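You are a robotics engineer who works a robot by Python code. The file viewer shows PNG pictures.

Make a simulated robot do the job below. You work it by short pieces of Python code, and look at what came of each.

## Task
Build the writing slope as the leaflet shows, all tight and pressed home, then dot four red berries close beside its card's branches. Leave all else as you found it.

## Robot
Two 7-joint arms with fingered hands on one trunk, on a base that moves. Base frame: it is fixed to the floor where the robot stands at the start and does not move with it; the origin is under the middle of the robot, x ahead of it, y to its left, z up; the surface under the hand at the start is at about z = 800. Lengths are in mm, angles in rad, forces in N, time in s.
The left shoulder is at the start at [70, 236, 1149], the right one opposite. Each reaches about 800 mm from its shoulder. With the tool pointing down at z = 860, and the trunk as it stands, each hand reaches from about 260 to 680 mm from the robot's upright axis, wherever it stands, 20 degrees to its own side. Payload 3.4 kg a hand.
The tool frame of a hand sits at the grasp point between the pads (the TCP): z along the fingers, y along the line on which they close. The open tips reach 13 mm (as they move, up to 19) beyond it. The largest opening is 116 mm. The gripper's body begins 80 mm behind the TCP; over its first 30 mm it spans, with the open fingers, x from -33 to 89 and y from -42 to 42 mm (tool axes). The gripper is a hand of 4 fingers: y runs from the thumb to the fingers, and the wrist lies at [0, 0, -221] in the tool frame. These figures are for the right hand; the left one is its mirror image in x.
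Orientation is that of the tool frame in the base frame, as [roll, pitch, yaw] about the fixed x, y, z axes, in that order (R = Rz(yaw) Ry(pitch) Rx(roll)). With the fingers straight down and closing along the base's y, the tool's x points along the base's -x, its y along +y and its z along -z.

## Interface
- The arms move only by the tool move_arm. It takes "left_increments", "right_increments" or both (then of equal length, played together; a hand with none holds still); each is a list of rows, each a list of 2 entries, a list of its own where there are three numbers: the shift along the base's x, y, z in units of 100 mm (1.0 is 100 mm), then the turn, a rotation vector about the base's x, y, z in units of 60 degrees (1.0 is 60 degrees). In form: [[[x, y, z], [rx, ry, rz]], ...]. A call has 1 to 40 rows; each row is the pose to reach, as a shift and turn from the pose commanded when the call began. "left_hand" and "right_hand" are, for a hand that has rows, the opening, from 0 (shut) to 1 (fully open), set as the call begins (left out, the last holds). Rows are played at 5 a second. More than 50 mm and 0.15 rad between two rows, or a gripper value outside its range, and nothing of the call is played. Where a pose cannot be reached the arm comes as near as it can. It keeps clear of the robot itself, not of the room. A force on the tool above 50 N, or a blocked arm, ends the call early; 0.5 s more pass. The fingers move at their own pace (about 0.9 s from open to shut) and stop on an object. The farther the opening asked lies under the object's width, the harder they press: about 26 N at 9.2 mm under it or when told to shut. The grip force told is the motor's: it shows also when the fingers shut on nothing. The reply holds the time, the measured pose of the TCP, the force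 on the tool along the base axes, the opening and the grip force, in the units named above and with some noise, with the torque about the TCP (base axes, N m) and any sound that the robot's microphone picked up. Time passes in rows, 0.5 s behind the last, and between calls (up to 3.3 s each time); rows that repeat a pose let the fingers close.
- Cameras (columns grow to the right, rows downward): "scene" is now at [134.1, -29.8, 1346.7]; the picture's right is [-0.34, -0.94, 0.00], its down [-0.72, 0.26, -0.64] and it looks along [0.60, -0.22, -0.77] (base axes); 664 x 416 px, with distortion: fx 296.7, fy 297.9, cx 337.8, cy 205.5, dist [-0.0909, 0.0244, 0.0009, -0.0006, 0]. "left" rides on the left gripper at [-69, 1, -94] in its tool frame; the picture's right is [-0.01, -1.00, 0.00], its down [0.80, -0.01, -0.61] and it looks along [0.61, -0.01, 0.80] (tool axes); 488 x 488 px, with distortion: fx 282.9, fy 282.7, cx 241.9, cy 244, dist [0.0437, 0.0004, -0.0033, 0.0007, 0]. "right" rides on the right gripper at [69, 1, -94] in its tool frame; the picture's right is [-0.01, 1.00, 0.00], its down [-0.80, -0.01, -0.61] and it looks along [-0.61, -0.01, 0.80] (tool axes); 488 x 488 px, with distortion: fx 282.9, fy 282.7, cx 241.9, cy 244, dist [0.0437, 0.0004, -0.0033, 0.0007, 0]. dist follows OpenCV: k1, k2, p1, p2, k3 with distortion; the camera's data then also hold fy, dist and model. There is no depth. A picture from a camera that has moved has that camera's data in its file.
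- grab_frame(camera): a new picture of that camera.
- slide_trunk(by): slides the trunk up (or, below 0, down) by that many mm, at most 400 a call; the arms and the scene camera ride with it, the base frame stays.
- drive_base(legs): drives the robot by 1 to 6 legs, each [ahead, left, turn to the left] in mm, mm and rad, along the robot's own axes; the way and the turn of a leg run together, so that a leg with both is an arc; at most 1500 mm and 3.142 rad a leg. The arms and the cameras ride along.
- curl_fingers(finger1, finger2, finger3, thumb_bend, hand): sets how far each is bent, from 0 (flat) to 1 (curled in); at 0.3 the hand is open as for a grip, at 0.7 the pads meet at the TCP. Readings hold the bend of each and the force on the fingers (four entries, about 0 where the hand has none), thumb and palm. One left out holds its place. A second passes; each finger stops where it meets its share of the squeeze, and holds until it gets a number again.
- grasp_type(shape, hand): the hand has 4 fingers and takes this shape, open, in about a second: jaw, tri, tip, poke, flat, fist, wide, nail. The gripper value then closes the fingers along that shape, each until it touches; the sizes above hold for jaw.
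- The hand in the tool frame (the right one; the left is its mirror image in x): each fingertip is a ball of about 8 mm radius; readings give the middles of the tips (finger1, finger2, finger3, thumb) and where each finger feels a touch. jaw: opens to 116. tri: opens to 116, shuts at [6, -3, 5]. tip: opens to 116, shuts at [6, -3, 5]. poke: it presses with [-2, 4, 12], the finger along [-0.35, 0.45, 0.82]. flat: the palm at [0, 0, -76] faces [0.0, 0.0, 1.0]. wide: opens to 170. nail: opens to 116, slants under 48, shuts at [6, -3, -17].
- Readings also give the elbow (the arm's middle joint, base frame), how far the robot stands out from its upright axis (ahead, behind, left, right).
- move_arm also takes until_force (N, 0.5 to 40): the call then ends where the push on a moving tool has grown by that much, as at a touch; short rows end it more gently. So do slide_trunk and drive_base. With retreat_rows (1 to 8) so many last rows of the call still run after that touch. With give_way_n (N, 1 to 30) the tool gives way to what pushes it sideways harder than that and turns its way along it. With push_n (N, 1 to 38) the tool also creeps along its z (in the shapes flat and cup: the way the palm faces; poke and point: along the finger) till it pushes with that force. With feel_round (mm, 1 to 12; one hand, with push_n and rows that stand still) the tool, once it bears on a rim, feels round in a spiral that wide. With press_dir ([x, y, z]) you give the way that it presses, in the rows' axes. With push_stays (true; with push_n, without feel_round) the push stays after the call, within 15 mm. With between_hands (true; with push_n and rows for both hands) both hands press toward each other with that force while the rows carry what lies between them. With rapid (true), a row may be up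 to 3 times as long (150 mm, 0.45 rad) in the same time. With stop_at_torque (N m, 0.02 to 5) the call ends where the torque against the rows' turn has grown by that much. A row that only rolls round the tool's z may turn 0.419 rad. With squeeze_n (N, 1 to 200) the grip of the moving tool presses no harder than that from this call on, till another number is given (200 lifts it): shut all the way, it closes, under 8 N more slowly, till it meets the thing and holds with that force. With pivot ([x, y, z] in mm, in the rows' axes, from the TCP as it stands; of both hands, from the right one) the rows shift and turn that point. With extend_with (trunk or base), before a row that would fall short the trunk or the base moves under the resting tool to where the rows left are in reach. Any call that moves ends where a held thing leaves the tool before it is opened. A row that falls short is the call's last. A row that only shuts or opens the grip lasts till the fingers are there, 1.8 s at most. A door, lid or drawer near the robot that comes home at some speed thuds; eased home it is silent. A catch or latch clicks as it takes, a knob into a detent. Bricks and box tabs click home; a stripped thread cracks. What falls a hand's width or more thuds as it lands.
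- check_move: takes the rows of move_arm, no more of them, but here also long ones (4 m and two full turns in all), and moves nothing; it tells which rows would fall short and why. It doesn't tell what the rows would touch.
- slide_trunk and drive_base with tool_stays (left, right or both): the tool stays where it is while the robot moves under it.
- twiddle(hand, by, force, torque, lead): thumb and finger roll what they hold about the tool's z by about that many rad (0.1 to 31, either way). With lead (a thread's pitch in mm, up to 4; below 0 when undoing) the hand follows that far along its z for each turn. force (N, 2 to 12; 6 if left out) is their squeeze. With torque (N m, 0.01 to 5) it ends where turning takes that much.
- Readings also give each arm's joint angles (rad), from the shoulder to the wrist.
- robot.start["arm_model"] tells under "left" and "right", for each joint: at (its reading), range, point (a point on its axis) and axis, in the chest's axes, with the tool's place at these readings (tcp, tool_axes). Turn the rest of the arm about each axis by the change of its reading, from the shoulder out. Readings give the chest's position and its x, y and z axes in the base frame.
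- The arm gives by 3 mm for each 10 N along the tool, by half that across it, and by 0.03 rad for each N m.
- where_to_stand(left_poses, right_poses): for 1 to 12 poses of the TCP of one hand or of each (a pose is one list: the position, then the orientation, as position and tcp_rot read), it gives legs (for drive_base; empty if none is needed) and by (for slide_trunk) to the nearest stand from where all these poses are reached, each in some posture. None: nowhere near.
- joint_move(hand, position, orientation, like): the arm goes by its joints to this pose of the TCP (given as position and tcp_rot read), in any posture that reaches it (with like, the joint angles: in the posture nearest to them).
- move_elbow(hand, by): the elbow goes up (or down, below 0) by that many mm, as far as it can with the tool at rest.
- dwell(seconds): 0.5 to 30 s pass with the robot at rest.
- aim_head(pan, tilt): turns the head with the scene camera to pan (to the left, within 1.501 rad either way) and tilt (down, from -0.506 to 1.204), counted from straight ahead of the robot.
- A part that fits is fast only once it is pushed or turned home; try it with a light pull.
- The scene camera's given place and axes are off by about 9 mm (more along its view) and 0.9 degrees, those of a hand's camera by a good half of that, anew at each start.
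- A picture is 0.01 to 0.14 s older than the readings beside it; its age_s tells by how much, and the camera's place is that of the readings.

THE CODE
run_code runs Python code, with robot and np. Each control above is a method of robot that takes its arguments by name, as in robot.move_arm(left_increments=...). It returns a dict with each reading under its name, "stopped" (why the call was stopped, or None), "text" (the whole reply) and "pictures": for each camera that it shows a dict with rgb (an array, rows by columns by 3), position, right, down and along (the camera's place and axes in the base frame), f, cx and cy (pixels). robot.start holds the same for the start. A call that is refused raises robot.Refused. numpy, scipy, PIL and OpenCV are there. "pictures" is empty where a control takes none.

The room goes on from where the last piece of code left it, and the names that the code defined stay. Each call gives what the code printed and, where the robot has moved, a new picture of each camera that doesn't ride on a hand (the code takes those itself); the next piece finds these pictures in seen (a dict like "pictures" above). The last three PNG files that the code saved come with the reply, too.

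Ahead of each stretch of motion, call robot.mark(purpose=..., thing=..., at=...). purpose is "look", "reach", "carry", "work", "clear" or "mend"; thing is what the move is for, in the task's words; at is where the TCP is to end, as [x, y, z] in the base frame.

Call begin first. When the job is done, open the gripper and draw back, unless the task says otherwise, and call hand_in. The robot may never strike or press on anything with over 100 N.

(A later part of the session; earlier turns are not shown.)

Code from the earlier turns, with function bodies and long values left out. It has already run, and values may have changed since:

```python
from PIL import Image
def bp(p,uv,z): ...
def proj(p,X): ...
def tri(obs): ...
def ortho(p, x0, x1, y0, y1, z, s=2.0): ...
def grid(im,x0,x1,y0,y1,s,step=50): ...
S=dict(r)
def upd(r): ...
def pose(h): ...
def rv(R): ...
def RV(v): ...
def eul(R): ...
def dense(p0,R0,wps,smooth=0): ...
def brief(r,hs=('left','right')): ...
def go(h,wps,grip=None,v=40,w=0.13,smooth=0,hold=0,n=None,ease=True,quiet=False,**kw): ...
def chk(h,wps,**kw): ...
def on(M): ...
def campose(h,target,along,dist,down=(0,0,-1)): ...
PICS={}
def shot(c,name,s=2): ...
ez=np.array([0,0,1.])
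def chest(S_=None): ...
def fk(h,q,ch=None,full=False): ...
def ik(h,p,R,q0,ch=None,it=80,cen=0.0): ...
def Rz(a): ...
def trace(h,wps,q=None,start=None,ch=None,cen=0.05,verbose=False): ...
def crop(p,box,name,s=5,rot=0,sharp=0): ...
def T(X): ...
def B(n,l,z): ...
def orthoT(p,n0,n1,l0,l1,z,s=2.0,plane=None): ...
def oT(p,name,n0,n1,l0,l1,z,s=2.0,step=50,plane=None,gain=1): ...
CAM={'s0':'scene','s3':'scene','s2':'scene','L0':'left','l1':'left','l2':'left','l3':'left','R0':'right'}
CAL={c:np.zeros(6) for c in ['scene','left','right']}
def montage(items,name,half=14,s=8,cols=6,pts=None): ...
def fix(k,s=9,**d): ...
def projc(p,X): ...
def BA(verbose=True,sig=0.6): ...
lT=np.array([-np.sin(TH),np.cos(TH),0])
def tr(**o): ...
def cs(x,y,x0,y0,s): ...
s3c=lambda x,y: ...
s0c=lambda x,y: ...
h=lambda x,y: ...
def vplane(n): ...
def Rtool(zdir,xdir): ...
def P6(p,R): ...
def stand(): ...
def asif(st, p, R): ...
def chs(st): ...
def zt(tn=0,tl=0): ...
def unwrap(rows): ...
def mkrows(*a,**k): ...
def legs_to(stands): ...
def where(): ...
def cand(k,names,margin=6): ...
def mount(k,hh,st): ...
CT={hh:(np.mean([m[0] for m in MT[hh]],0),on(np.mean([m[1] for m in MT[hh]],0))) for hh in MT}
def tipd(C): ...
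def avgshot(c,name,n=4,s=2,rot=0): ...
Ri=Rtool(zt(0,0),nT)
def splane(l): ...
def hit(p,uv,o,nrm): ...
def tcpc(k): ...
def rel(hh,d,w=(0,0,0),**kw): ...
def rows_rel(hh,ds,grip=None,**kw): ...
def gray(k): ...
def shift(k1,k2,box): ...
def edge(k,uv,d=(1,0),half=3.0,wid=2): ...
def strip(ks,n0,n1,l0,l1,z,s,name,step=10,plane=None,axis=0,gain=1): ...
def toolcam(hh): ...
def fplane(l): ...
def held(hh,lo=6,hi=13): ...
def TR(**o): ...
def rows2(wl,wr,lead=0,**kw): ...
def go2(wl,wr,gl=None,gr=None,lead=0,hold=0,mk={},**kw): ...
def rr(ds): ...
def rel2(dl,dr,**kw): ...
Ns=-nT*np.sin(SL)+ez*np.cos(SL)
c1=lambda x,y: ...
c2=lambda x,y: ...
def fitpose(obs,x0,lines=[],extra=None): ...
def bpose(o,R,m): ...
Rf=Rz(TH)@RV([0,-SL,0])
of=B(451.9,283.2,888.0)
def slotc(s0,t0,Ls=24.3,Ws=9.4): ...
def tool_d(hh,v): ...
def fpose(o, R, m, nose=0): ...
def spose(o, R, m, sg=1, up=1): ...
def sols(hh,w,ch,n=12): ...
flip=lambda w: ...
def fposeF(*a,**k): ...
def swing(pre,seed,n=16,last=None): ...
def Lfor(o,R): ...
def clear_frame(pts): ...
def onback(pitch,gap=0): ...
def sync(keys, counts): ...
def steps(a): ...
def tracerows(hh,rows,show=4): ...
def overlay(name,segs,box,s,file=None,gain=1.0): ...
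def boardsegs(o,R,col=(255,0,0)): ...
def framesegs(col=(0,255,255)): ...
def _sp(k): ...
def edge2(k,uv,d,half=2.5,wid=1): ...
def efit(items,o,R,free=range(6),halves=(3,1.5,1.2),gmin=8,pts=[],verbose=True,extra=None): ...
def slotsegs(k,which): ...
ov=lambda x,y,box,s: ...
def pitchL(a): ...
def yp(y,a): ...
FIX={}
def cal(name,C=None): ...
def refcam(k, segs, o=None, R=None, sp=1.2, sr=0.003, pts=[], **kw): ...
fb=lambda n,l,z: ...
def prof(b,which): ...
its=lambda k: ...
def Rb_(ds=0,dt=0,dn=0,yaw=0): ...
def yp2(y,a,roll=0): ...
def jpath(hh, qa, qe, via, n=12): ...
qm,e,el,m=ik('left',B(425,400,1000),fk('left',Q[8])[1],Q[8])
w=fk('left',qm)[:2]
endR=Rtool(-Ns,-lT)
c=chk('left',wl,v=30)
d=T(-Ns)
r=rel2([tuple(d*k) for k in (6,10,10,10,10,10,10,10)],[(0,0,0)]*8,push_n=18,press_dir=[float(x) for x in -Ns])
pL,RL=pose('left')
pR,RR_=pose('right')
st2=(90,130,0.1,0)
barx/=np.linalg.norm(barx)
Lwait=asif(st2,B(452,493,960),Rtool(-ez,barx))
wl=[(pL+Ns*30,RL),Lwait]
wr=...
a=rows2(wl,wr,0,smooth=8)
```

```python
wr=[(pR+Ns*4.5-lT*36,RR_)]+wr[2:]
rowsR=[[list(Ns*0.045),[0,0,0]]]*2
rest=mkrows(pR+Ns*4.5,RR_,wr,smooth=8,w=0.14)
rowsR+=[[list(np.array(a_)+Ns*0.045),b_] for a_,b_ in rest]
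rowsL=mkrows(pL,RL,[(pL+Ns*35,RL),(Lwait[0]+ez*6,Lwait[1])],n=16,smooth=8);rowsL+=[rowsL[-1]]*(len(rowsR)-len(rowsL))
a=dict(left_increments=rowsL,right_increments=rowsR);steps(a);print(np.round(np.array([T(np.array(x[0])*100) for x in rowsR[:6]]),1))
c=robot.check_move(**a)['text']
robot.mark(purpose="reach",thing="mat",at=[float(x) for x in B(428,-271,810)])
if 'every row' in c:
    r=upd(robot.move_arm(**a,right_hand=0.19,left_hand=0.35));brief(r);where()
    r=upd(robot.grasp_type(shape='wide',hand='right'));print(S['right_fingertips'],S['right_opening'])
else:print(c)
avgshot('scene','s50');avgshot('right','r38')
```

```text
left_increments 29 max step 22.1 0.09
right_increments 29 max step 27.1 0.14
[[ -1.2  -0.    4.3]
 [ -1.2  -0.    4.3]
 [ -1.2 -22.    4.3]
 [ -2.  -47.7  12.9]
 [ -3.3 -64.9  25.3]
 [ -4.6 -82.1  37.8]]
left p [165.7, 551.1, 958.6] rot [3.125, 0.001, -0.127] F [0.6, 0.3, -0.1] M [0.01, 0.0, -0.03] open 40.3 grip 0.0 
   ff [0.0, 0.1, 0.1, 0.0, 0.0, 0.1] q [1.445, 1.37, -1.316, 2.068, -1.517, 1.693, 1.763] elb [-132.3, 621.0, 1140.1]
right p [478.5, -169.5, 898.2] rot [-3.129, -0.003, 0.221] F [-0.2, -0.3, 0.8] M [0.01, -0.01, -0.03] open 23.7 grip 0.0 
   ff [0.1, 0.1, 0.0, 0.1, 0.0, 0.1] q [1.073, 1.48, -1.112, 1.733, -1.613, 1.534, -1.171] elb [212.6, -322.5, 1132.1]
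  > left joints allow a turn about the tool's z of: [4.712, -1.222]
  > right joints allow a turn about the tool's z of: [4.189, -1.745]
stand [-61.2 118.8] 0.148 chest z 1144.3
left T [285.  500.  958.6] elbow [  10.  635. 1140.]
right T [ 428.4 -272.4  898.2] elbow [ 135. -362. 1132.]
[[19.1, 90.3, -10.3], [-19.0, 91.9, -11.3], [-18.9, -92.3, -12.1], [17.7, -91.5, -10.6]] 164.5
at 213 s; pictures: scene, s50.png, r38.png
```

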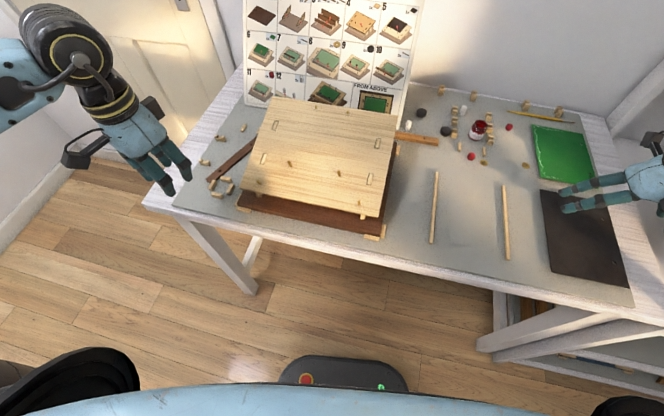

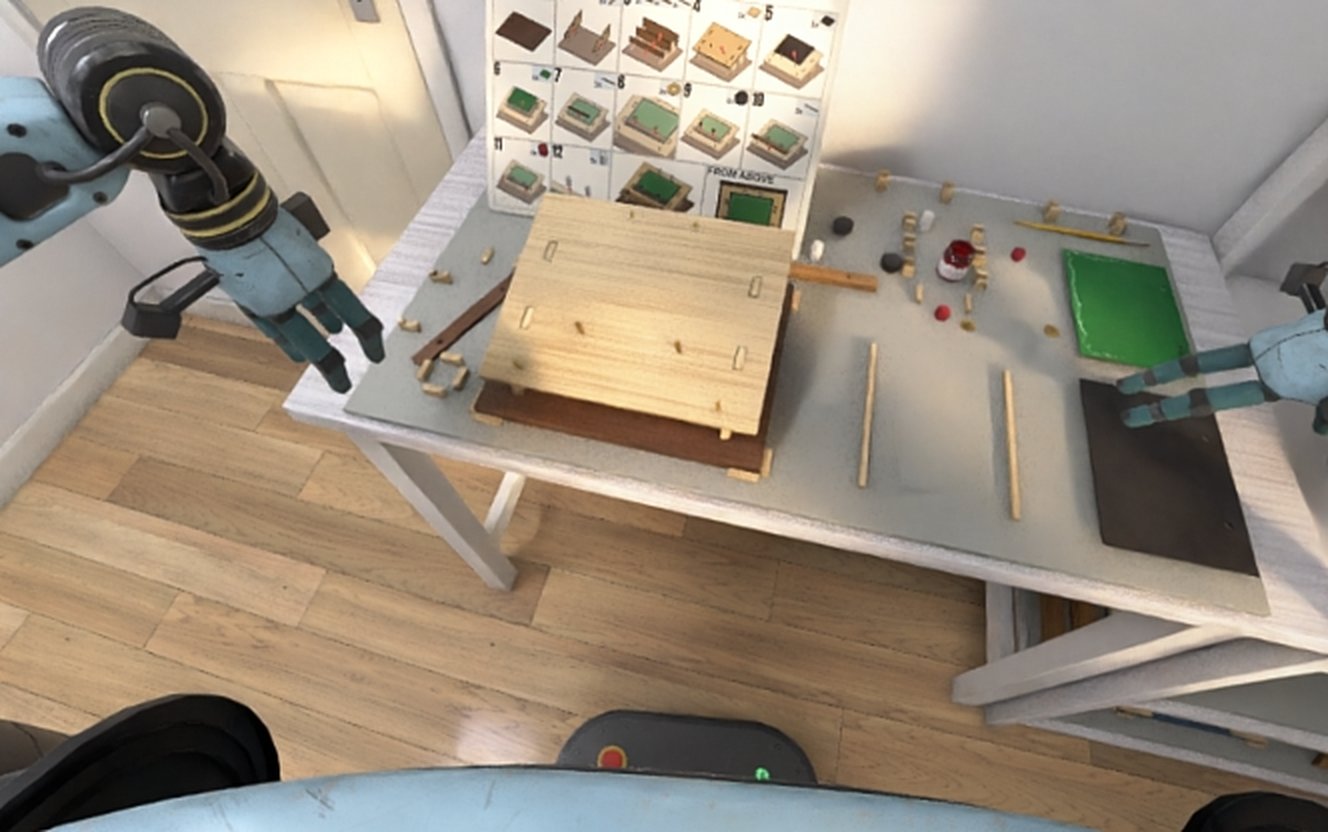

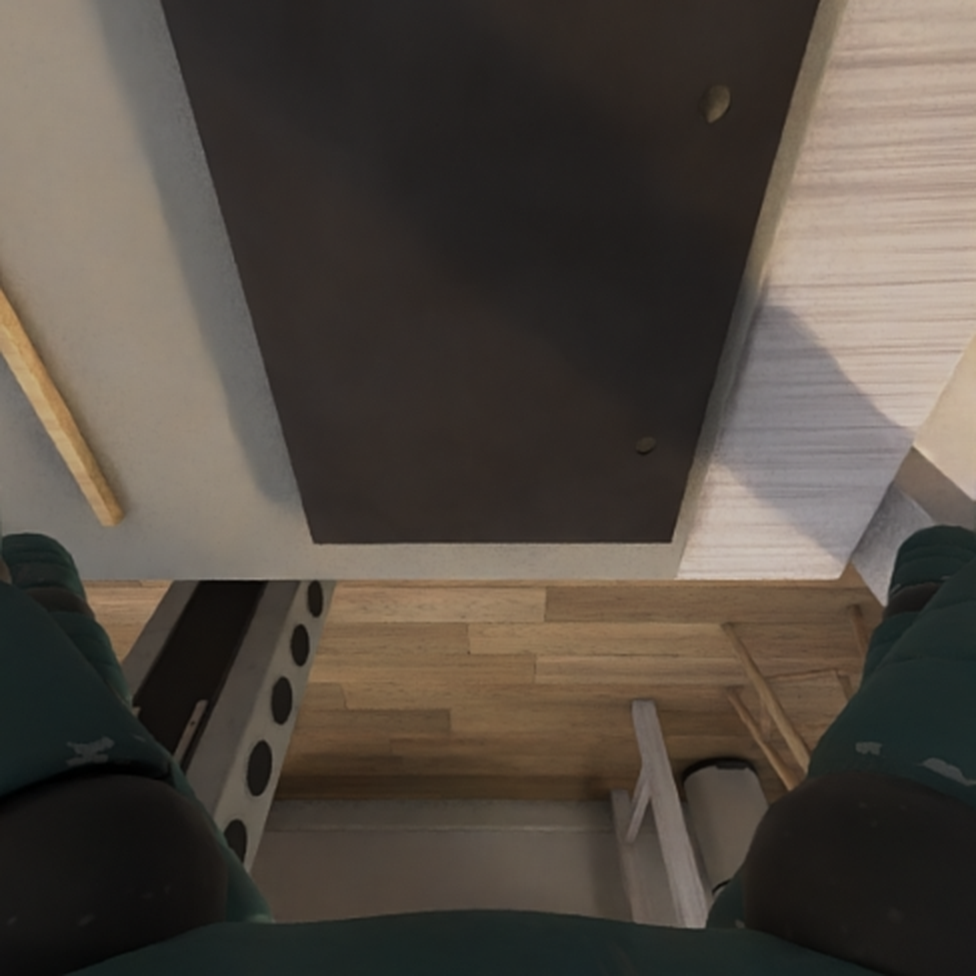

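```python
montage([('r38',h(715,104),'h1'),('r38',h(645,445),'h2'),('r38',h(313,543),'c1'),('r38',h(672,543),'c2')],'mm.png',half=14,s=10,cols=4)
p=cal('r38')
for z in(815,818,821):
    A,B_=T(bp(p,h(715,104),z)),T(bp(p,h(645,445),z));c1,c2=T(bp(p,h(313,543),z)),T(bp(p,h(672,543),z));e1,e2=T(bp(p,h(163,5),z)),T(bp(p,h(817,5),z))
    print(z,A.round(1),B_.round(1),np.linalg.norm(A-B_).round(1),c1.round(1),c2.round(1),e1.round(1),e2.round(1))
strip(['s50','r30','r38'],300,560,-380,-160,818,2.2,'m.png',step=20,axis=1)
print(S['right_fingertips'],S['right_bend'])
```

```text
815 [ 477.5 -328.6  815. ] [ 375.5 -327.8  815. ] 102.0 [ 327.7 -195.1  815. ] [ 326.2 -346.6  815. ] [ 497.6 -196.2  815. ] [ 494.8 -347.1  815. ]
818 [ 477.7 -327.6  818. ] [ 377.5 -326.8  818. ] 100.2 [ 330.5 -196.4  818. ] [ 329.  -345.4  818. ] [ 497.5 -197.5  818. ] [ 494.8 -345.8  818. ]
821 [ 478.  -326.7  821. ] [ 379.5 -325.9  821. ] 98.5 [ 333.3 -197.7  821. ] [ 331.8 -344.1  821. ] [ 497.4 -198.7  821. ] [ 494.7 -344.5  821. ]
[[19.1, 90.3, -10.3], [-19.0, 91.9, -11.3], [-18.9, -92.3, -12.1], [17.7, -91.5, -10.6]] [0.02, 0.01, 0.0, 0.13]
at 213 s; pictures: mm.png, m.png
```

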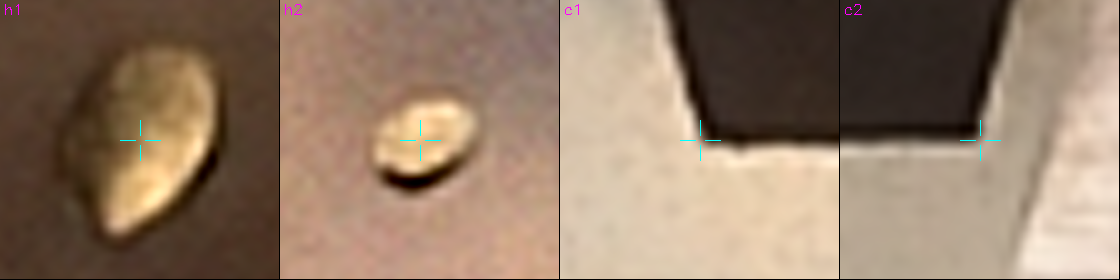

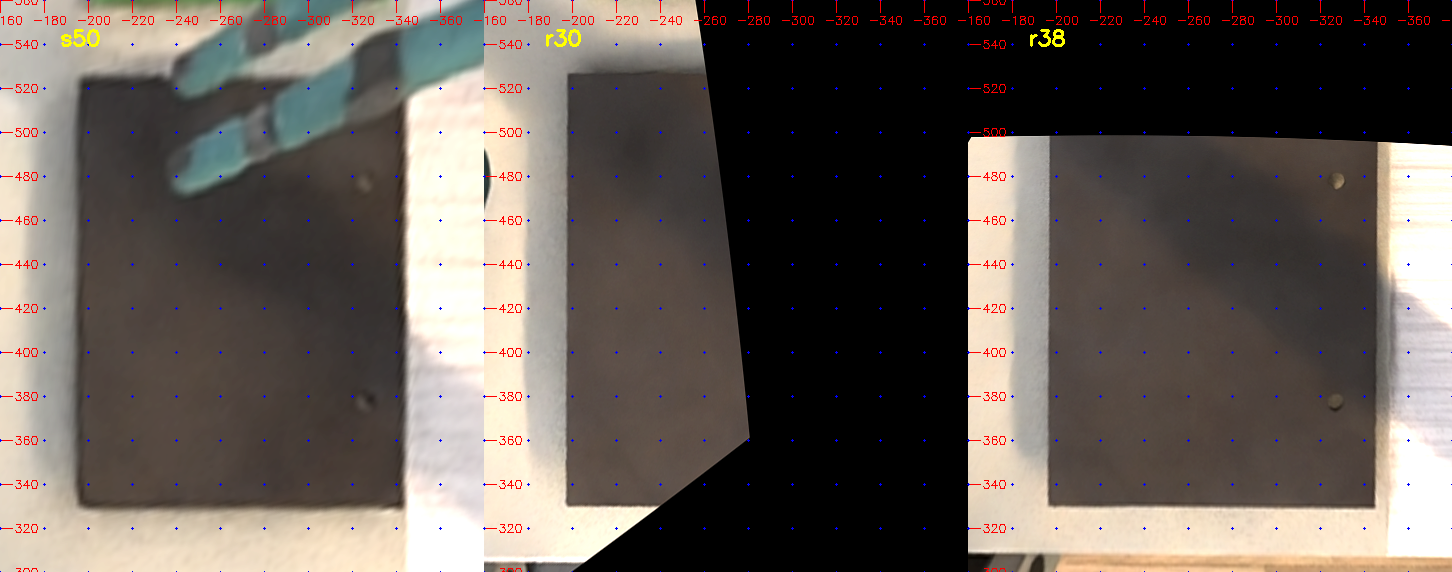

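```python
pc,Rc=tcpc('r38');pR,RR_=pose('right');print(T(pc).round(1),T(pR).round(1),rv(Rc@Ri.T).round(4),rv(RR_@Ri.T).round(4))
tgt=B(427.8,-271.3,815.3)
d=T(tgt-pc);w_=T(rv(Rz(-0.006)@Ri@Rc.T)+rv(Rz(-0.003)@Ri@RR_.T))/2;print(d,w_)
r=rows_rel('right',[tuple(np.r_[d*np.array([min(1,f*1.6),min(1,f*1.6),f]),w_*min(1,f*1.6)]) for f in(0.2,0.5,0.75,0.92,1)],grip=0.93)
print(S['right_fingertips'],S['right_opening'])
avgshot('right','r39');avgshot('scene','s51')
```

```text
[ 427.5 -270.3  899.4] [ 428.3 -272.3  898.3] [ 0.008  0.001 -0.009] [ 0.011 -0.001 -0.006]
[  0.285  -0.971 -84.057] [-0.009  0.002  0.003]
right p [478.5, -170.2, 814.5] rot [3.142, 0.003, 0.225] F [0.6, 0.5, -0.7] M [0.01, 0.0, 0.01] open 155.9 grip 0.2 
   ff [0.0, 0.1, 0.0, 0.0, 0.0, 0.0] q [0.937, 1.417, -1.194, 1.658, -1.684, 1.33, -1.18] elb [223.1, -316.1, 1112.8]
  > right joints allow a turn about the tool's z of: [4.189, -1.745]
   T [ 428.2 -273.1  814.5] F(T) [ 0.7  0.4 -0.7] M(T) [ 0.01 -0.    0.01]
[[19.0, 87.2, -8.1], [-18.4, 86.0, -8.6], [-19.6, -86.0, -7.9], [18.8, -87.0, -8.4]] 155.9
at 214 s; pictures: scene, r39.png, s51.png
```

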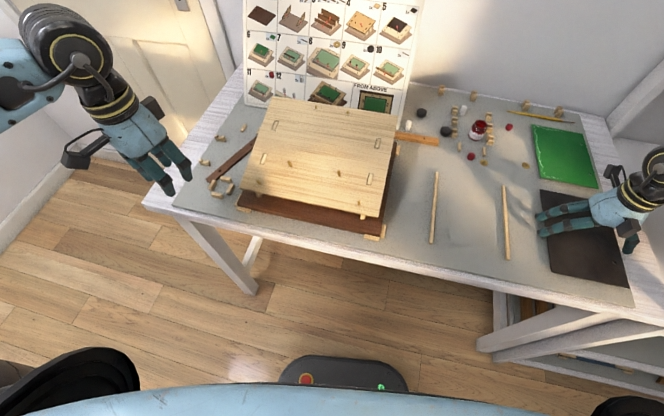

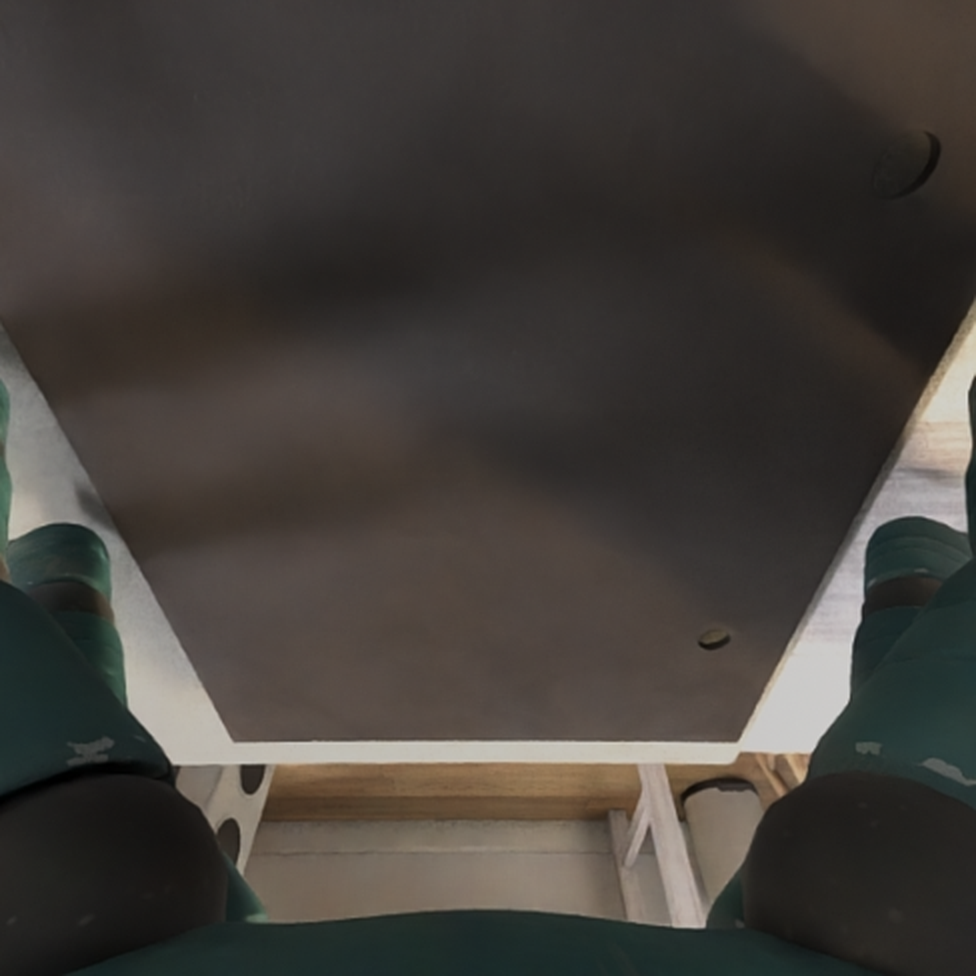

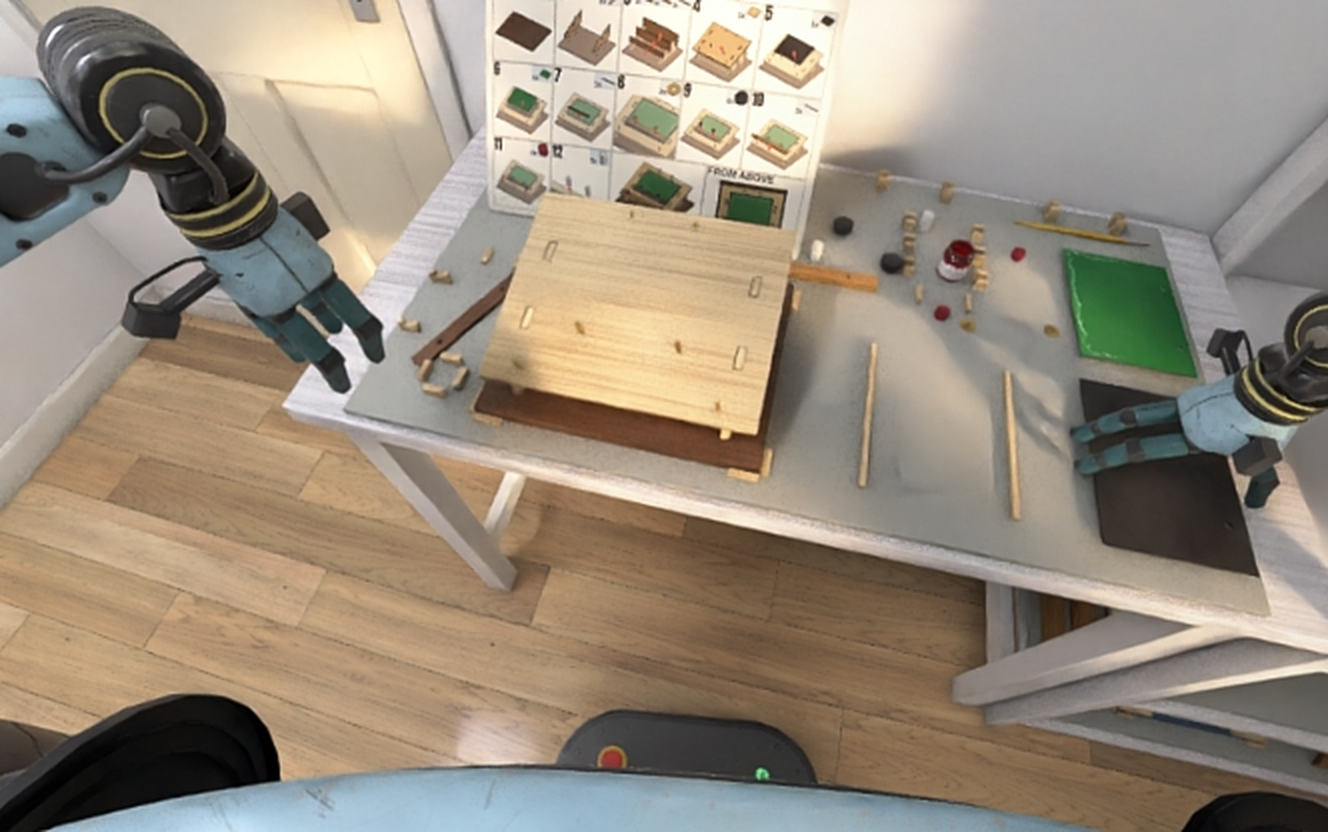

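```python
def toolpic(k):
    # the picture with its camera in the tool frame
    hh=CAM[k];p=dict(PICS[k]);c=CAL[hh];p['position']=CT[hh][0]+CT[hh][1]@c[:3];p['right'],p['down'],p['along']=(CT[hh][1]@RV(c[3:])).T;return p
p=toolpic('r39')
montage([('r39',h(908,163),'h1'),('r39',h(713,638),'h2'),('r39',h(231,742),'c1'),('r39',h(738,742),'c2')],'mm.png',half=24,s=6,cols=4)
E=[edge2('r39',np.array(h(*u)),np.array(d)/np.linalg.norm(d))[0] for u,d in[((48,400),(1,-.55)),((170,627),(1,-.55)),((921,400),(1,.55)),((800,627),(1,.55))]]
for z in(-6,-4,-2):
    X=[hit(p,u,np.array([0,0,z]),ez) for u in[h(908,163),h(713,638),h(231,742),h(738,742)]+E]
    print(z,np.round([x.ravel()[:2] for x in X],1).tolist())
```

```text
-6 [[50.2, 55.1], [-47.7, 53.9], [-93.5, -73.6], [-94.7, 71.7], [16.6, -73.4], [-42.2, -73.3], [15.7, 72.7], [-43.2, 72.2]]
-4 [[49.9, 56.3], [-50.3, 55.1], [-97.1, -75.3], [-98.3, 73.3], [15.5, -75.1], [-44.7, -75.1], [14.6, 74.4], [-45.7, 73.8]]
-2 [[49.6, 57.6], [-52.9, 56.4], [-100.8, -77.0], [-102.0, 75.0], [14.4, -76.8], [-47.2, -76.8], [13.5, 76.1], [-48.2, 75.5]]
at 214 s; pictures: mm.png
```

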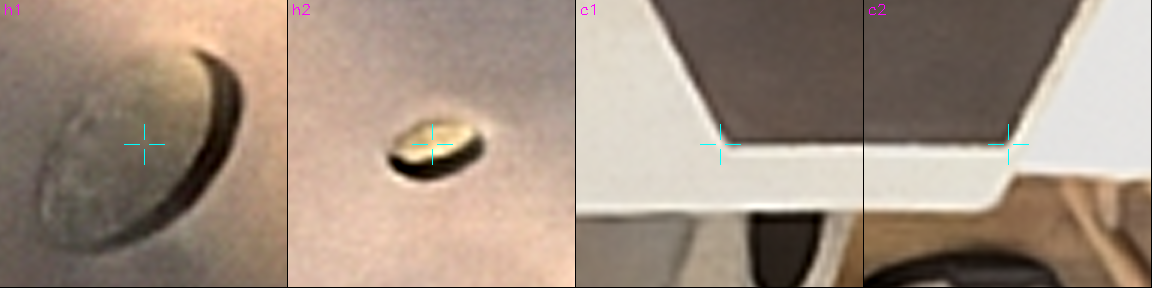

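```python
r=rows_rel('right',[(0,0.4,-2.6)])
r=rows_rel('right',[(0,0,0)]*3,grip=0,squeeze_n=7)
print(S['right_fingertips'],S['right_opening'],S['right_bend'])
avgshot('right','r40')
```

```text
right p [479.1, -169.2, 811.7] rot [3.142, 0.001, 0.225] F [-0.1, 0.7, 0.9] M [0.01, 0.01, 0.0] open 155.9 grip 0.2 
   ff [0.0, 0.0, 0.0, 0.0, 0.0, 0.0] q [0.935, 1.412, -1.196, 1.656, -1.688, 1.326, -1.178] elb [222.3, -313.6, 1114.3]
  > right joints allow a turn about the tool's z of: [4.189, -1.745]
   T [ 429.  -272.3  811.7] F(T) [0.1 0.7 0.9] M(T) [0.01 0.01 0.  ]
right p [479.4, -168.6, 813.1] rot [3.14, 0.001, 0.227] F [0.0, 0.0, 4.0] M [-0.02, -0.01, 0.02] open 145.6 grip 7.1 
   ff [5.1, 6.1, 5.3, 0.1, 6.0, 0.0] q [0.937, 1.414, -1.194, 1.655, -1.688, 1.328, -1.18] elb [222.3, -313.6, 1114.3]
  > left_mean force: [-0.05, -0.05, -0.13]
  > right_mean force: [-0.03, 0.22, 1.82]
  > right_touch: [[18.9, 73.6, -4.9], [-19.7, 73.4, -4.9], [-19.1, -74.2, -4.9], [19.7, -73.3, -4.8]]
  > right joints allow a turn about the tool's z of: [4.189, -1.745]
   T [ 429.4 -271.7  813.1] F(T) [0. 0. 4.] M(T) [-0.02 -0.01  0.02]
[[18.6, 81.0, -5.2], [-18.7, 80.0, -4.8], [-19.4, -79.6, -4.4], [18.2, -80.0, -3.4]] 145.6 [0.14, 0.14, 0.15, 0.32]
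at 216 s; pictures: scene, r40.png
```

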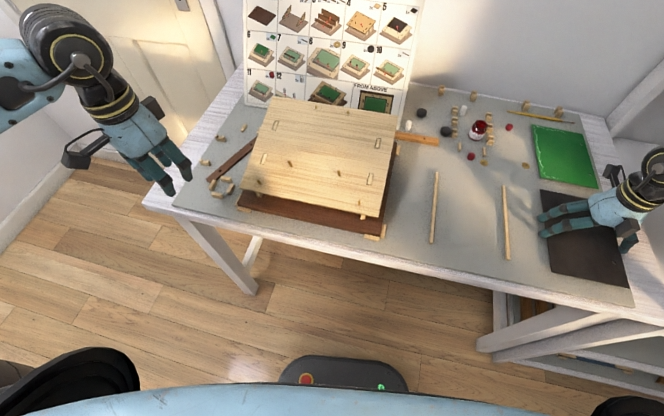

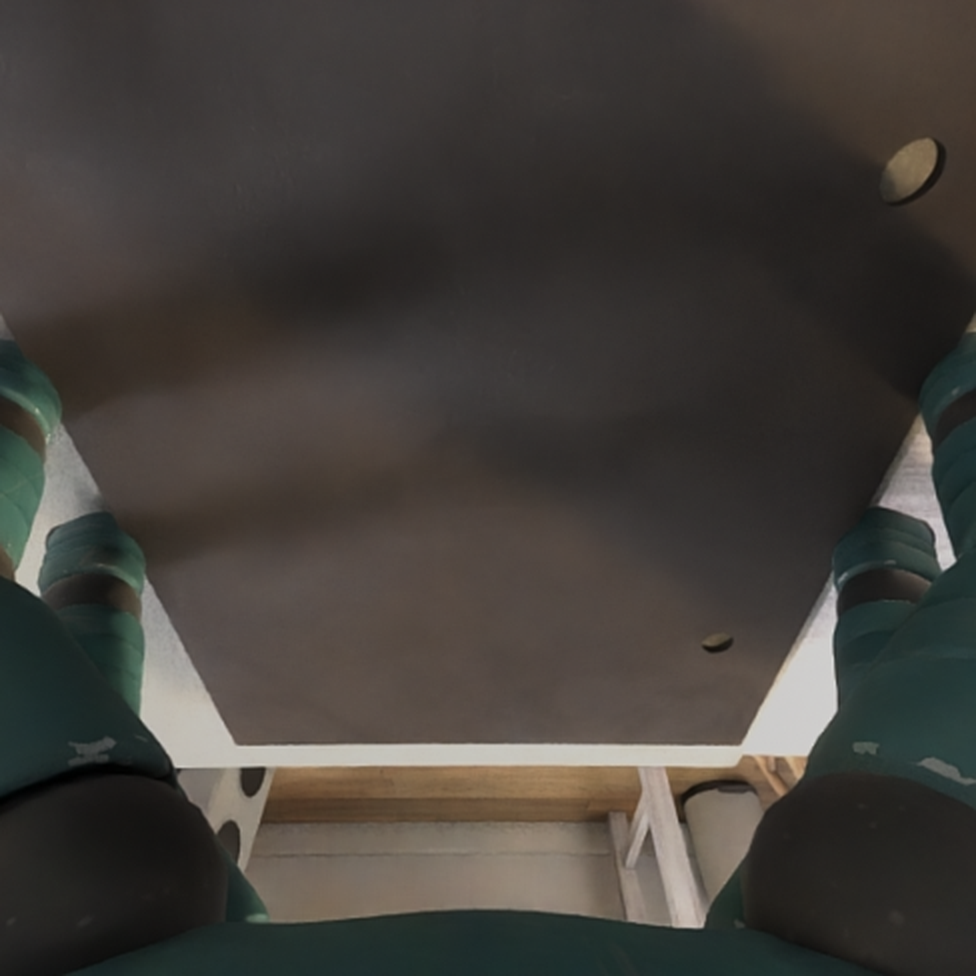

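```python
robot.mark(purpose="carry",thing="mat",at=[float(x) for x in of+Rf@np.array([12,0,5.])])
r=rows_rel('right',[(0,0,z) for z in(3,8,14,20,24)])
print(S['right_fingertips'],S['right_opening'])
avgshot('right','r41')
montage([(k,h(*u),k) for u in[(912,170),(716,642)] for k in('r40','r41')],'mm.png',half=24,s=6,cols=4)
```

```text
STOPPED: stopped in row 5 (right hand): the held thing left the tool; the commanded pose is now the measured one
right p [478.3, -168.7, 830.0] rot [3.14, 0.001, 0.225] F [-0.1, -1.3, 4.1] M [-0.02, 0.01, 0.0] open 108.2 grip 7.1 
   ff [1.5, 1.5, 1.6, 0.0, 0.5, 0.0] q [0.955, 1.429, -1.171, 1.677, -1.676, 1.37, -1.175] elb [220.8, -317.8, 1118.4]
  > right_touch: [[18.6, 61.5, 11.8], [-19.4, 60.6, 11.9], [-18.1, -59.9, 11.9], [19.5, -62.2, 11.9]]
  > right joints allow a turn about the tool's z of: [4.189, -1.745]
  > stopped in row 5 (right hand): the held thing left the tool; the commanded pose is now the measured one
   T [ 428.3 -271.6  830. ] F(T) [-0.4 -1.2  4.1] M(T) [-0.02  0.01  0.  ]
[[19.7, 60.9, 4.9], [-19.0, 60.1, 5.4], [-18.5, -60.6, 5.6], [19.3, -61.0, 5.3]] 108.2
at 218 s; pictures: scene, r41.png, mm.png
```

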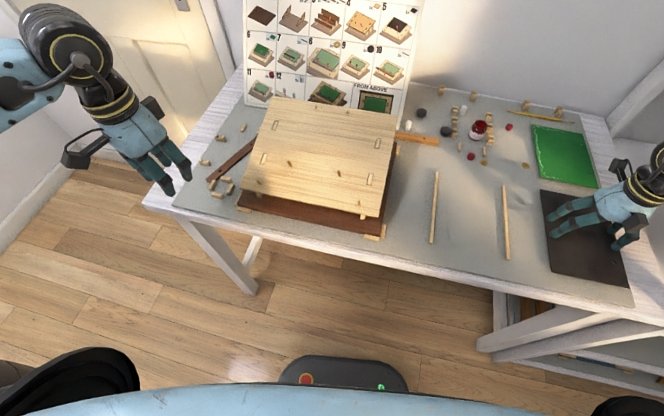

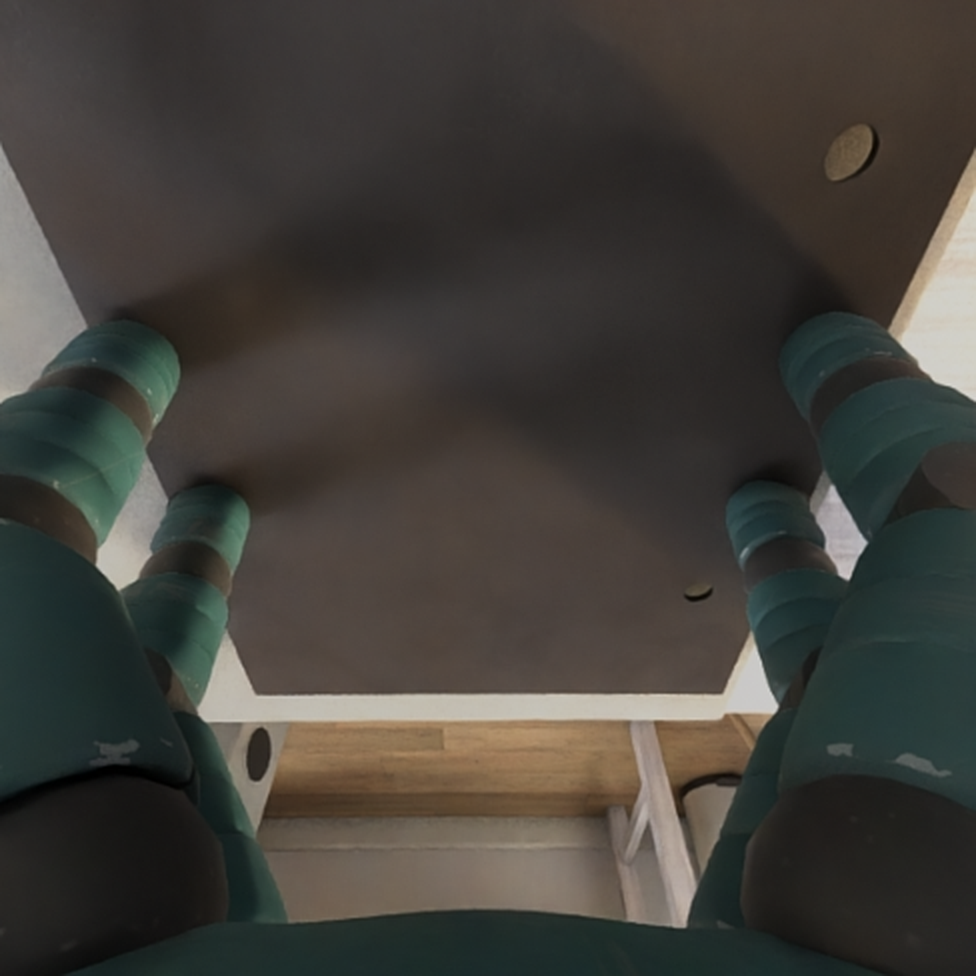

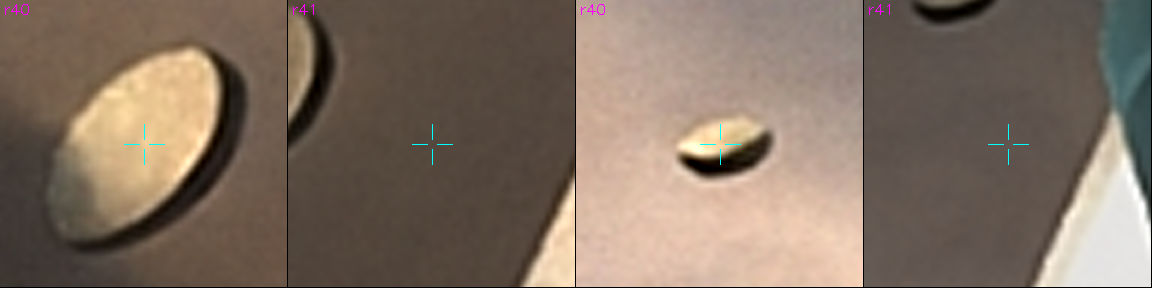

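```python
def holefit(k,uv,r0,p=None,z=0):
    pass
for k,pts_ in [('r39',[(48,400),(170,627),(921,400),(800,627)]),('r40',[(30,360),(200,675),(950,355),(780,670)]),('r41',[(40,230),(245,672),(935,260),(738,668)])]:
    p=toolpic(k);E=[edge2(k,np.array(h(*u)),np.array(d)/np.linalg.norm(d),half=5)[0] for u,d in zip(pts_,[(1,-.55),(1,-.55),(1,.55),(1,.55)])]
    def wid(z):
        X=np.array([hit(p,u,np.array([0,0,z]),ez).ravel() for u in E]);return X
    from scipy.optimize import brentq
    zs=[brentq(lambda z:wid(z)[i+2,1]-wid(z)[i,1]-148.5,-30,30) for i in(0,1)]
    print(k,np.round(zs,2),wid(np.mean(zs)).round(1).tolist(),T(tcpc(k)[0]).round(1),T(PICS[k]['S']['right_position']).round(1))
strip(['r39','r41'],320,500,-360,-180,818.6,3,'m.png',step=20,axis=1)
crop(PICS['r41'],(0,140,140,330),'f1.png',s=6,sharp=1)
```

```text
r39 [-4.59 -4.23] [[15.8, -74.8, -4.4], [-44.2, -74.7, -4.4], [14.8, 74.0, -4.4], [-45.2, 73.5, -4.4]] [ 428.7 -270.1  813.7] [ 428.2 -273.1  814.5]
r40 [-4.67 -4.57] [[23.0, -74.1, -4.6], [-63.5, -74.0, -4.6], [23.0, 74.5, -4.6], [-62.3, 74.4, -4.6]] [ 427.7 -270.7  813.4] [ 429.4 -271.7  813.1]
r41 [11.07 12.13] [[39.0, -73.6, 11.6], [-85.5, -73.5, 11.6], [33.6, 75.7, 11.6], [-83.8, 74.3, 11.6]] [ 427.8 -270.8  829.5] [ 428.3 -271.6  830. ]
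at 218 s; pictures: m.png, f1.png
```

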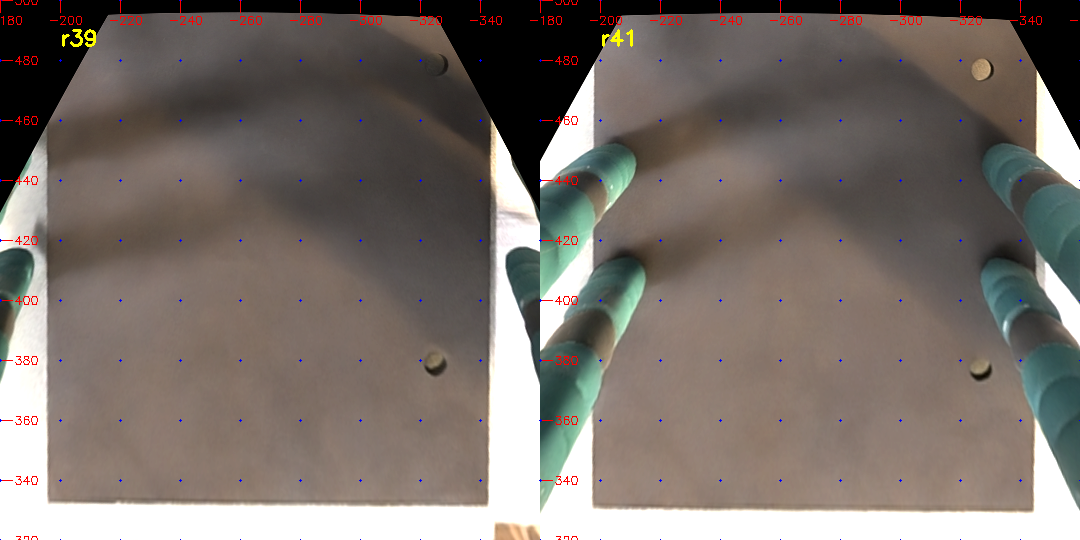

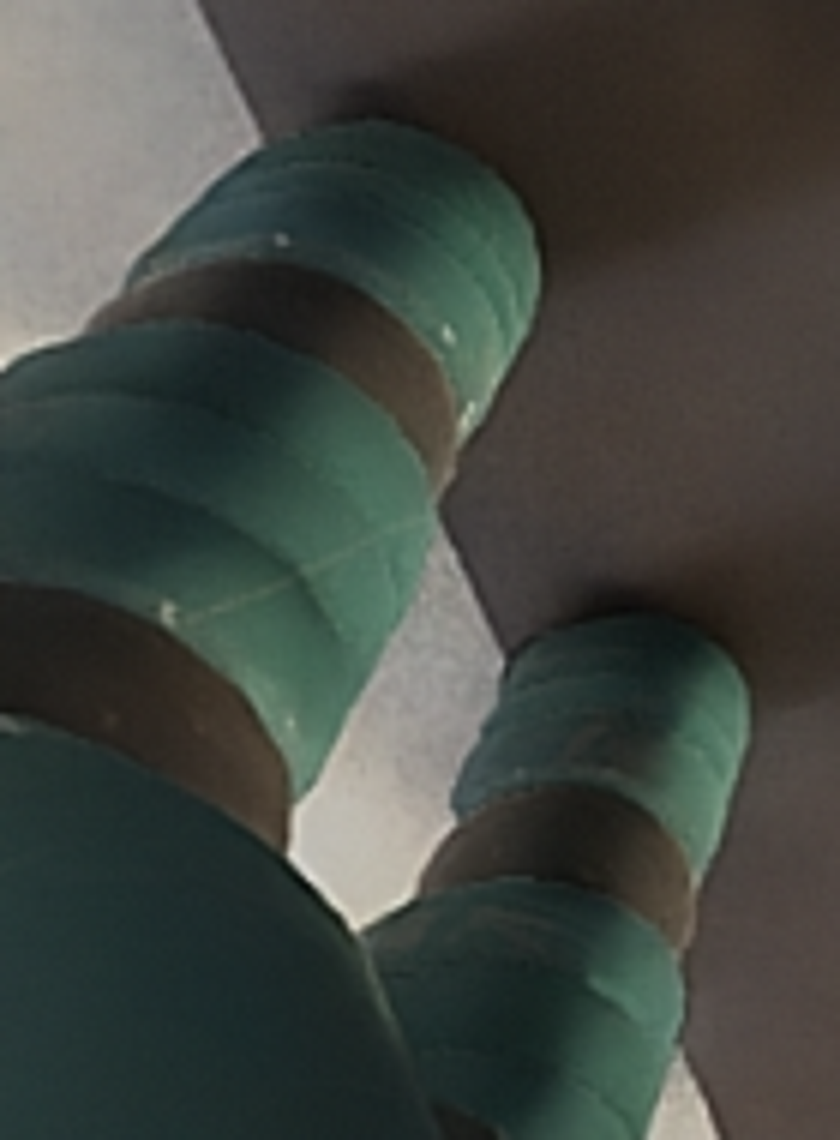

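```python
def yz(k,uv,x):
    return hit(toolpic(k),h(*uv),np.array([x,0,0.]),np.array([1.,0,0])).ravel()[1:].round(1)
for k,x,P in [('r28',-19,[(575,517),(615,573),(755,650)]),('r28',19,[(588,358),(655,402),(875,480)]),('r32',19,[(607,360),(680,402),(900,480)]),('r41',-19,[(767,520),(787,568),(850,640)]),('r41',19,[(830,357),(872,400)]),('r40',-19,[(882,553),(882,597)]),('r39',-19,[(915,560),(905,598)])]:
    Y=np.array([yz(k,u,x) for u in P]);d=np.diff(Y,axis=0);print(k,Y.tolist(),'len',np.linalg.norm(d,axis=1).round(1),'lean',np.degrees(np.arctan2(d[:,0],-d[:,1])).round(),PICS[k]['S']['right_fingertips'][1])
ims=[]
for k in('r39','r40','r41'):
    p=toolpic(k);im=orthoT(p,-70,20,30,105,0,6,plane=(np.array([-19.,0,0]),ez,np.array([0,1.,0]),np.array([1.,0,0])));ims.append(grid((im*1.6).clip(0,255).astype('uint8'),-70,20,30,105,6,10))
Image.fromarray(np.hstack(ims)).save('f1.png')
```

```text
r28 [[20.1, 5.1], [25.8, -12.3], [46.4, -30.6]] len [18.3 27.6] lean [18. 48.] [-19.0, 20.3, 5.8]
r28 [[19.0, 5.5], [27.3, -11.2], [50.1, -32.6]] len [18.6 31.3] lean [26. 47.] [-19.0, 20.3, 5.8]
r32 [[22.3, 4.5], [31.3, -11.3], [53.2, -32.6]] len [18.2 30.5] lean [30. 46.] [-18.9, 21.3, 5.1]
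r41 [[61.9, 3.6], [60.1, -11.0], [63.4, -28.5]] len [14.7 17.8] lean [-7. 11.] [-19.0, 60.1, 5.4]
r41 [[61.8, 4.1], [60.7, -11.7]] len [15.8] lean [-4.] [-19.0, 60.1, 5.4]
r40 [[80.6, -6.9], [74.1, -18.6]] len [13.4] lean [-29.] [-18.7, 80.0, -4.8]
r39 [[85.8, -8.9], [78.1, -18.9]] len [12.6] lean [-38.] [-18.4, 86.0, -8.6]
at 218 s; pictures: f1.png
```

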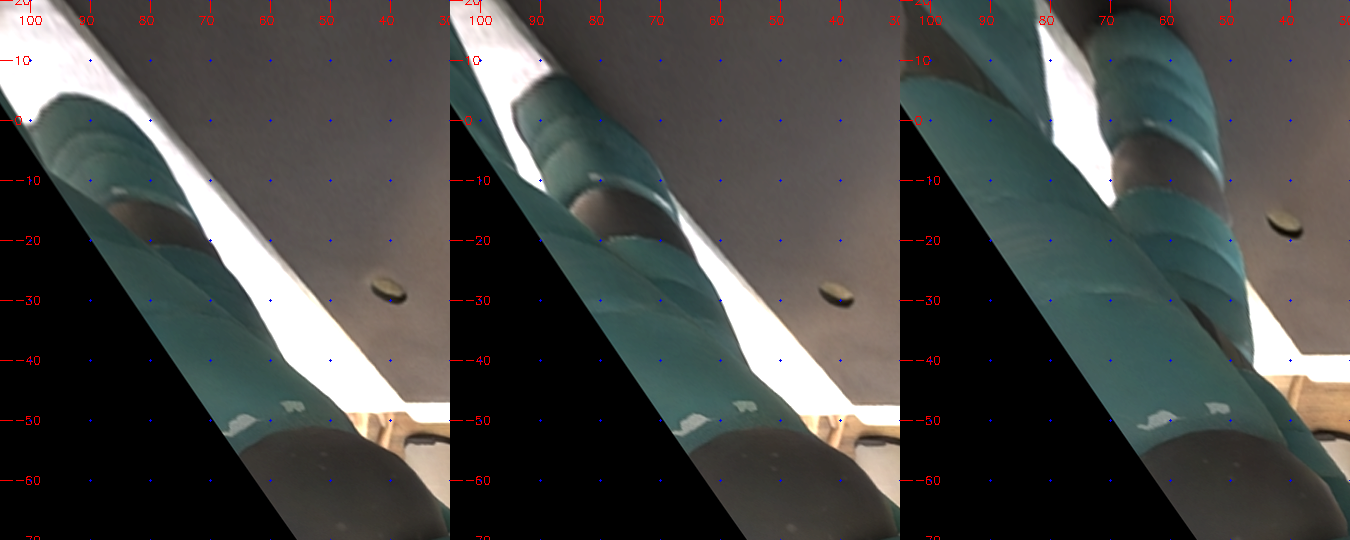

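```python
robot.mark(purpose="mend",thing="mat",at=[float(x) for x in B(427.8,-271.3,808)])
r=rows_rel('right',[(0,0,0)]*2+[(0,-0.5,-z) for z in(4,8,12,15,18,20,22,24,26)],grip=0.905,until_force=3)
print(S['right_fingertips'],S['right_opening'])
avgshot('right','r42')
```

```text
STOPPED: stopped in row 10 (right hand): the force on the tool changed by as much as was asked; the commanded pose now lies on the row's line, as far along as the tool got
right p [478.0, -169.1, 810.1] rot [3.142, 0.001, 0.227] F [0.2, 0.8, 0.5] M [-0.02, 0.04, -0.01] open 155.5 grip 0.0 
   ff [0.0, 0.0, 0.1, 0.0, 0.3, 0.1] q [0.922, 1.408, -1.187, 1.653, -1.691, 1.321, -1.18] elb [224.1, -316.0, 1108.8]
  > right joints allow a turn about the tool's z of: [4.189, -1.745]
  > stopped in row 10 (right hand): the force on the tool changed by as much as was asked; the commanded pose now lies on the row's line, as far along as the tool got
   T [ 428.  -271.9  810.1] F(T) [0.4 0.7 0.5] M(T) [-0.01  0.04 -0.01]
[[19.0, 85.2, -8.2], [-18.9, 86.0, -8.2], [-19.0, -86.2, -6.8], [19.4, -84.9, -7.3]] 155.5
at 221 s; pictures: scene, r42.png
```

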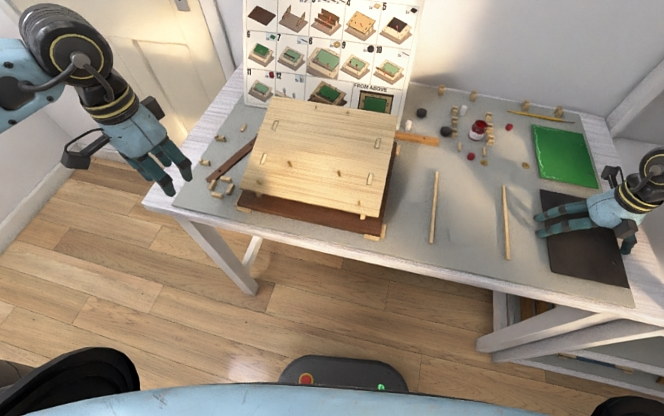

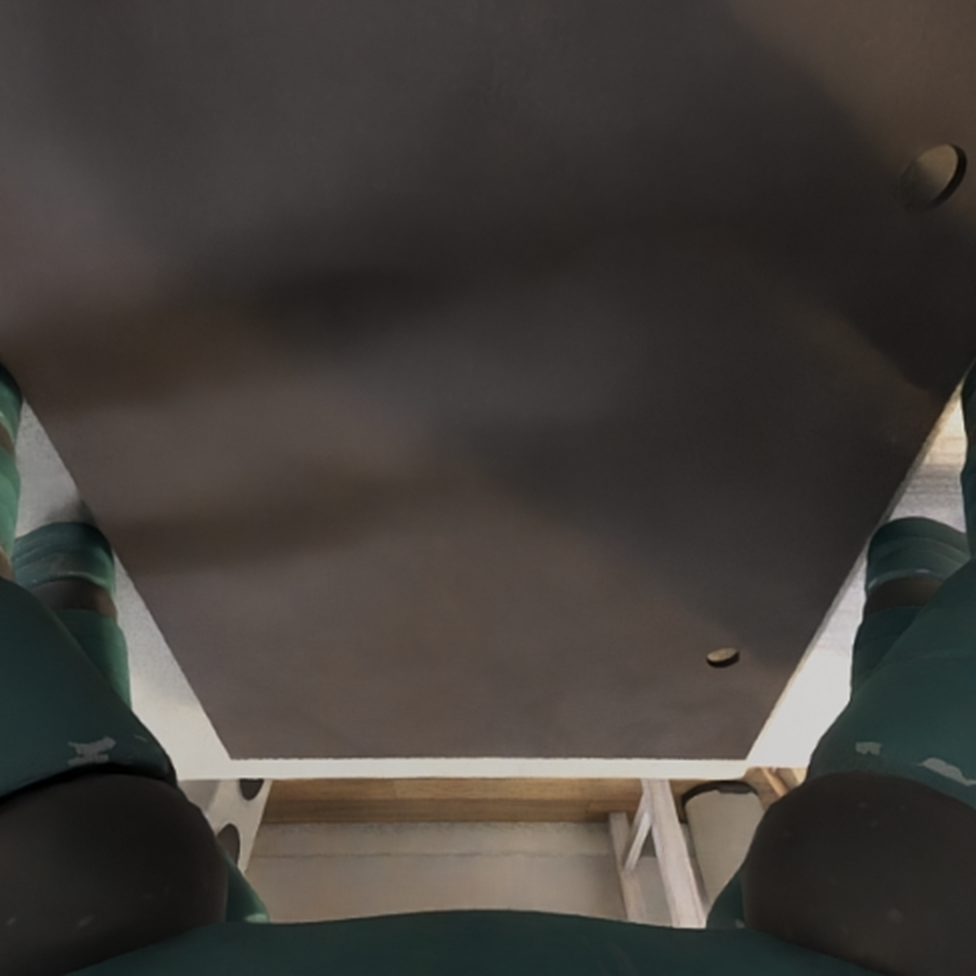

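```python
def matz(k,W=148.5,pts_=None):
    p=toolpic(k);z=-7
    for it in range(2):
        E=[]
        for x,sg in((30,-1),(-70,-1),(30,1),(-70,1)) if pts_ is None else pts_:
            u=projc(p,np.array([[x,sg*W/2,z],[x+1,sg*W/2,z]]));d=u[1]-u[0];d=np.array([-d[1],d[0]])/np.linalg.norm(d);E.append(edge2(k,u[0],d,half=7 if it==0 else 3)[0])
        f=lambda z:np.array([hit(p,u,np.array([0,0,z]),ez).ravel() for u in E])
        zs=[brentq(lambda z:f(z)[i+2,1]-f(z)[i,1]-W,-30,40) for i in(0,1)];z=np.mean(zs)
    return np.round(zs,2),f(z)[:,:2].round(1).tolist()
PT=((-85,-1),(-60,-1),(-85,1),(-60,1))
print(matz('r40',pts_=PT),matz('r42',pts_=PT))
r=rows_rel('right',[(0,0,0)]*4,grip=0,squeeze_n=6)
print(S['right_fingertips'],S['right_opening'],S['right_bend'])
avgshot('right','r43');print(matz('r43',pts_=PT))
```

```text
(array([-4.46, -4.69]), [[-84.7, -74.0], [-59.9, -74.2], [-85.0, 74.3], [-60.1, 74.5]]) (array([-8.5 , -8.63]), [[-84.9, -74.1], [-59.9, -74.1], [-85.1, 74.3], [-60.2, 74.5]])
right p [477.7, -167.2, 811.0] rot [-3.14, 0.001, 0.225] F [1.1, -1.3, 6.7] M [0.08, 0.06, 0.02] open 146.6 grip 5.2 
   ff [4.2, 3.6, 3.9, 0.0, 4.7, 0.1] q [0.923, 1.41, -1.185, 1.655, -1.688, 1.323, -1.178] elb [224.1, -316.0, 1108.8]
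  > left_mean force: [0.04, 0.05, -0.11]
  > right_mean force: [0.09, -0.2, 3.92]
  > right_touch: [[19.4, 74.4, -7.2], [-18.3, 75.4, -6.0], [-18.7, -74.6, -5.4], [18.9, -74.5, -5.0]]
  > right joints allow a turn about the tool's z of: [4.189, -1.745]
   T [ 428.1 -270.   811. ] F(T) [ 0.8 -1.5  6.7] M(T) [0.09 0.04 0.02]
[[18.7, 82.7, -5.9], [-19.8, 82.0, -5.8], [-19.1, -80.4, -5.0], [18.8, -79.9, -4.1]] 146.6 [0.12, 0.12, 0.14, 0.31]
(array([-6.65, -6.88]), [[-84.1, -73.0], [-59.3, -73.2], [-85.8, 75.3], [-60.9, 75.5]])
at 223 s; pictures: scene, r43.png
```

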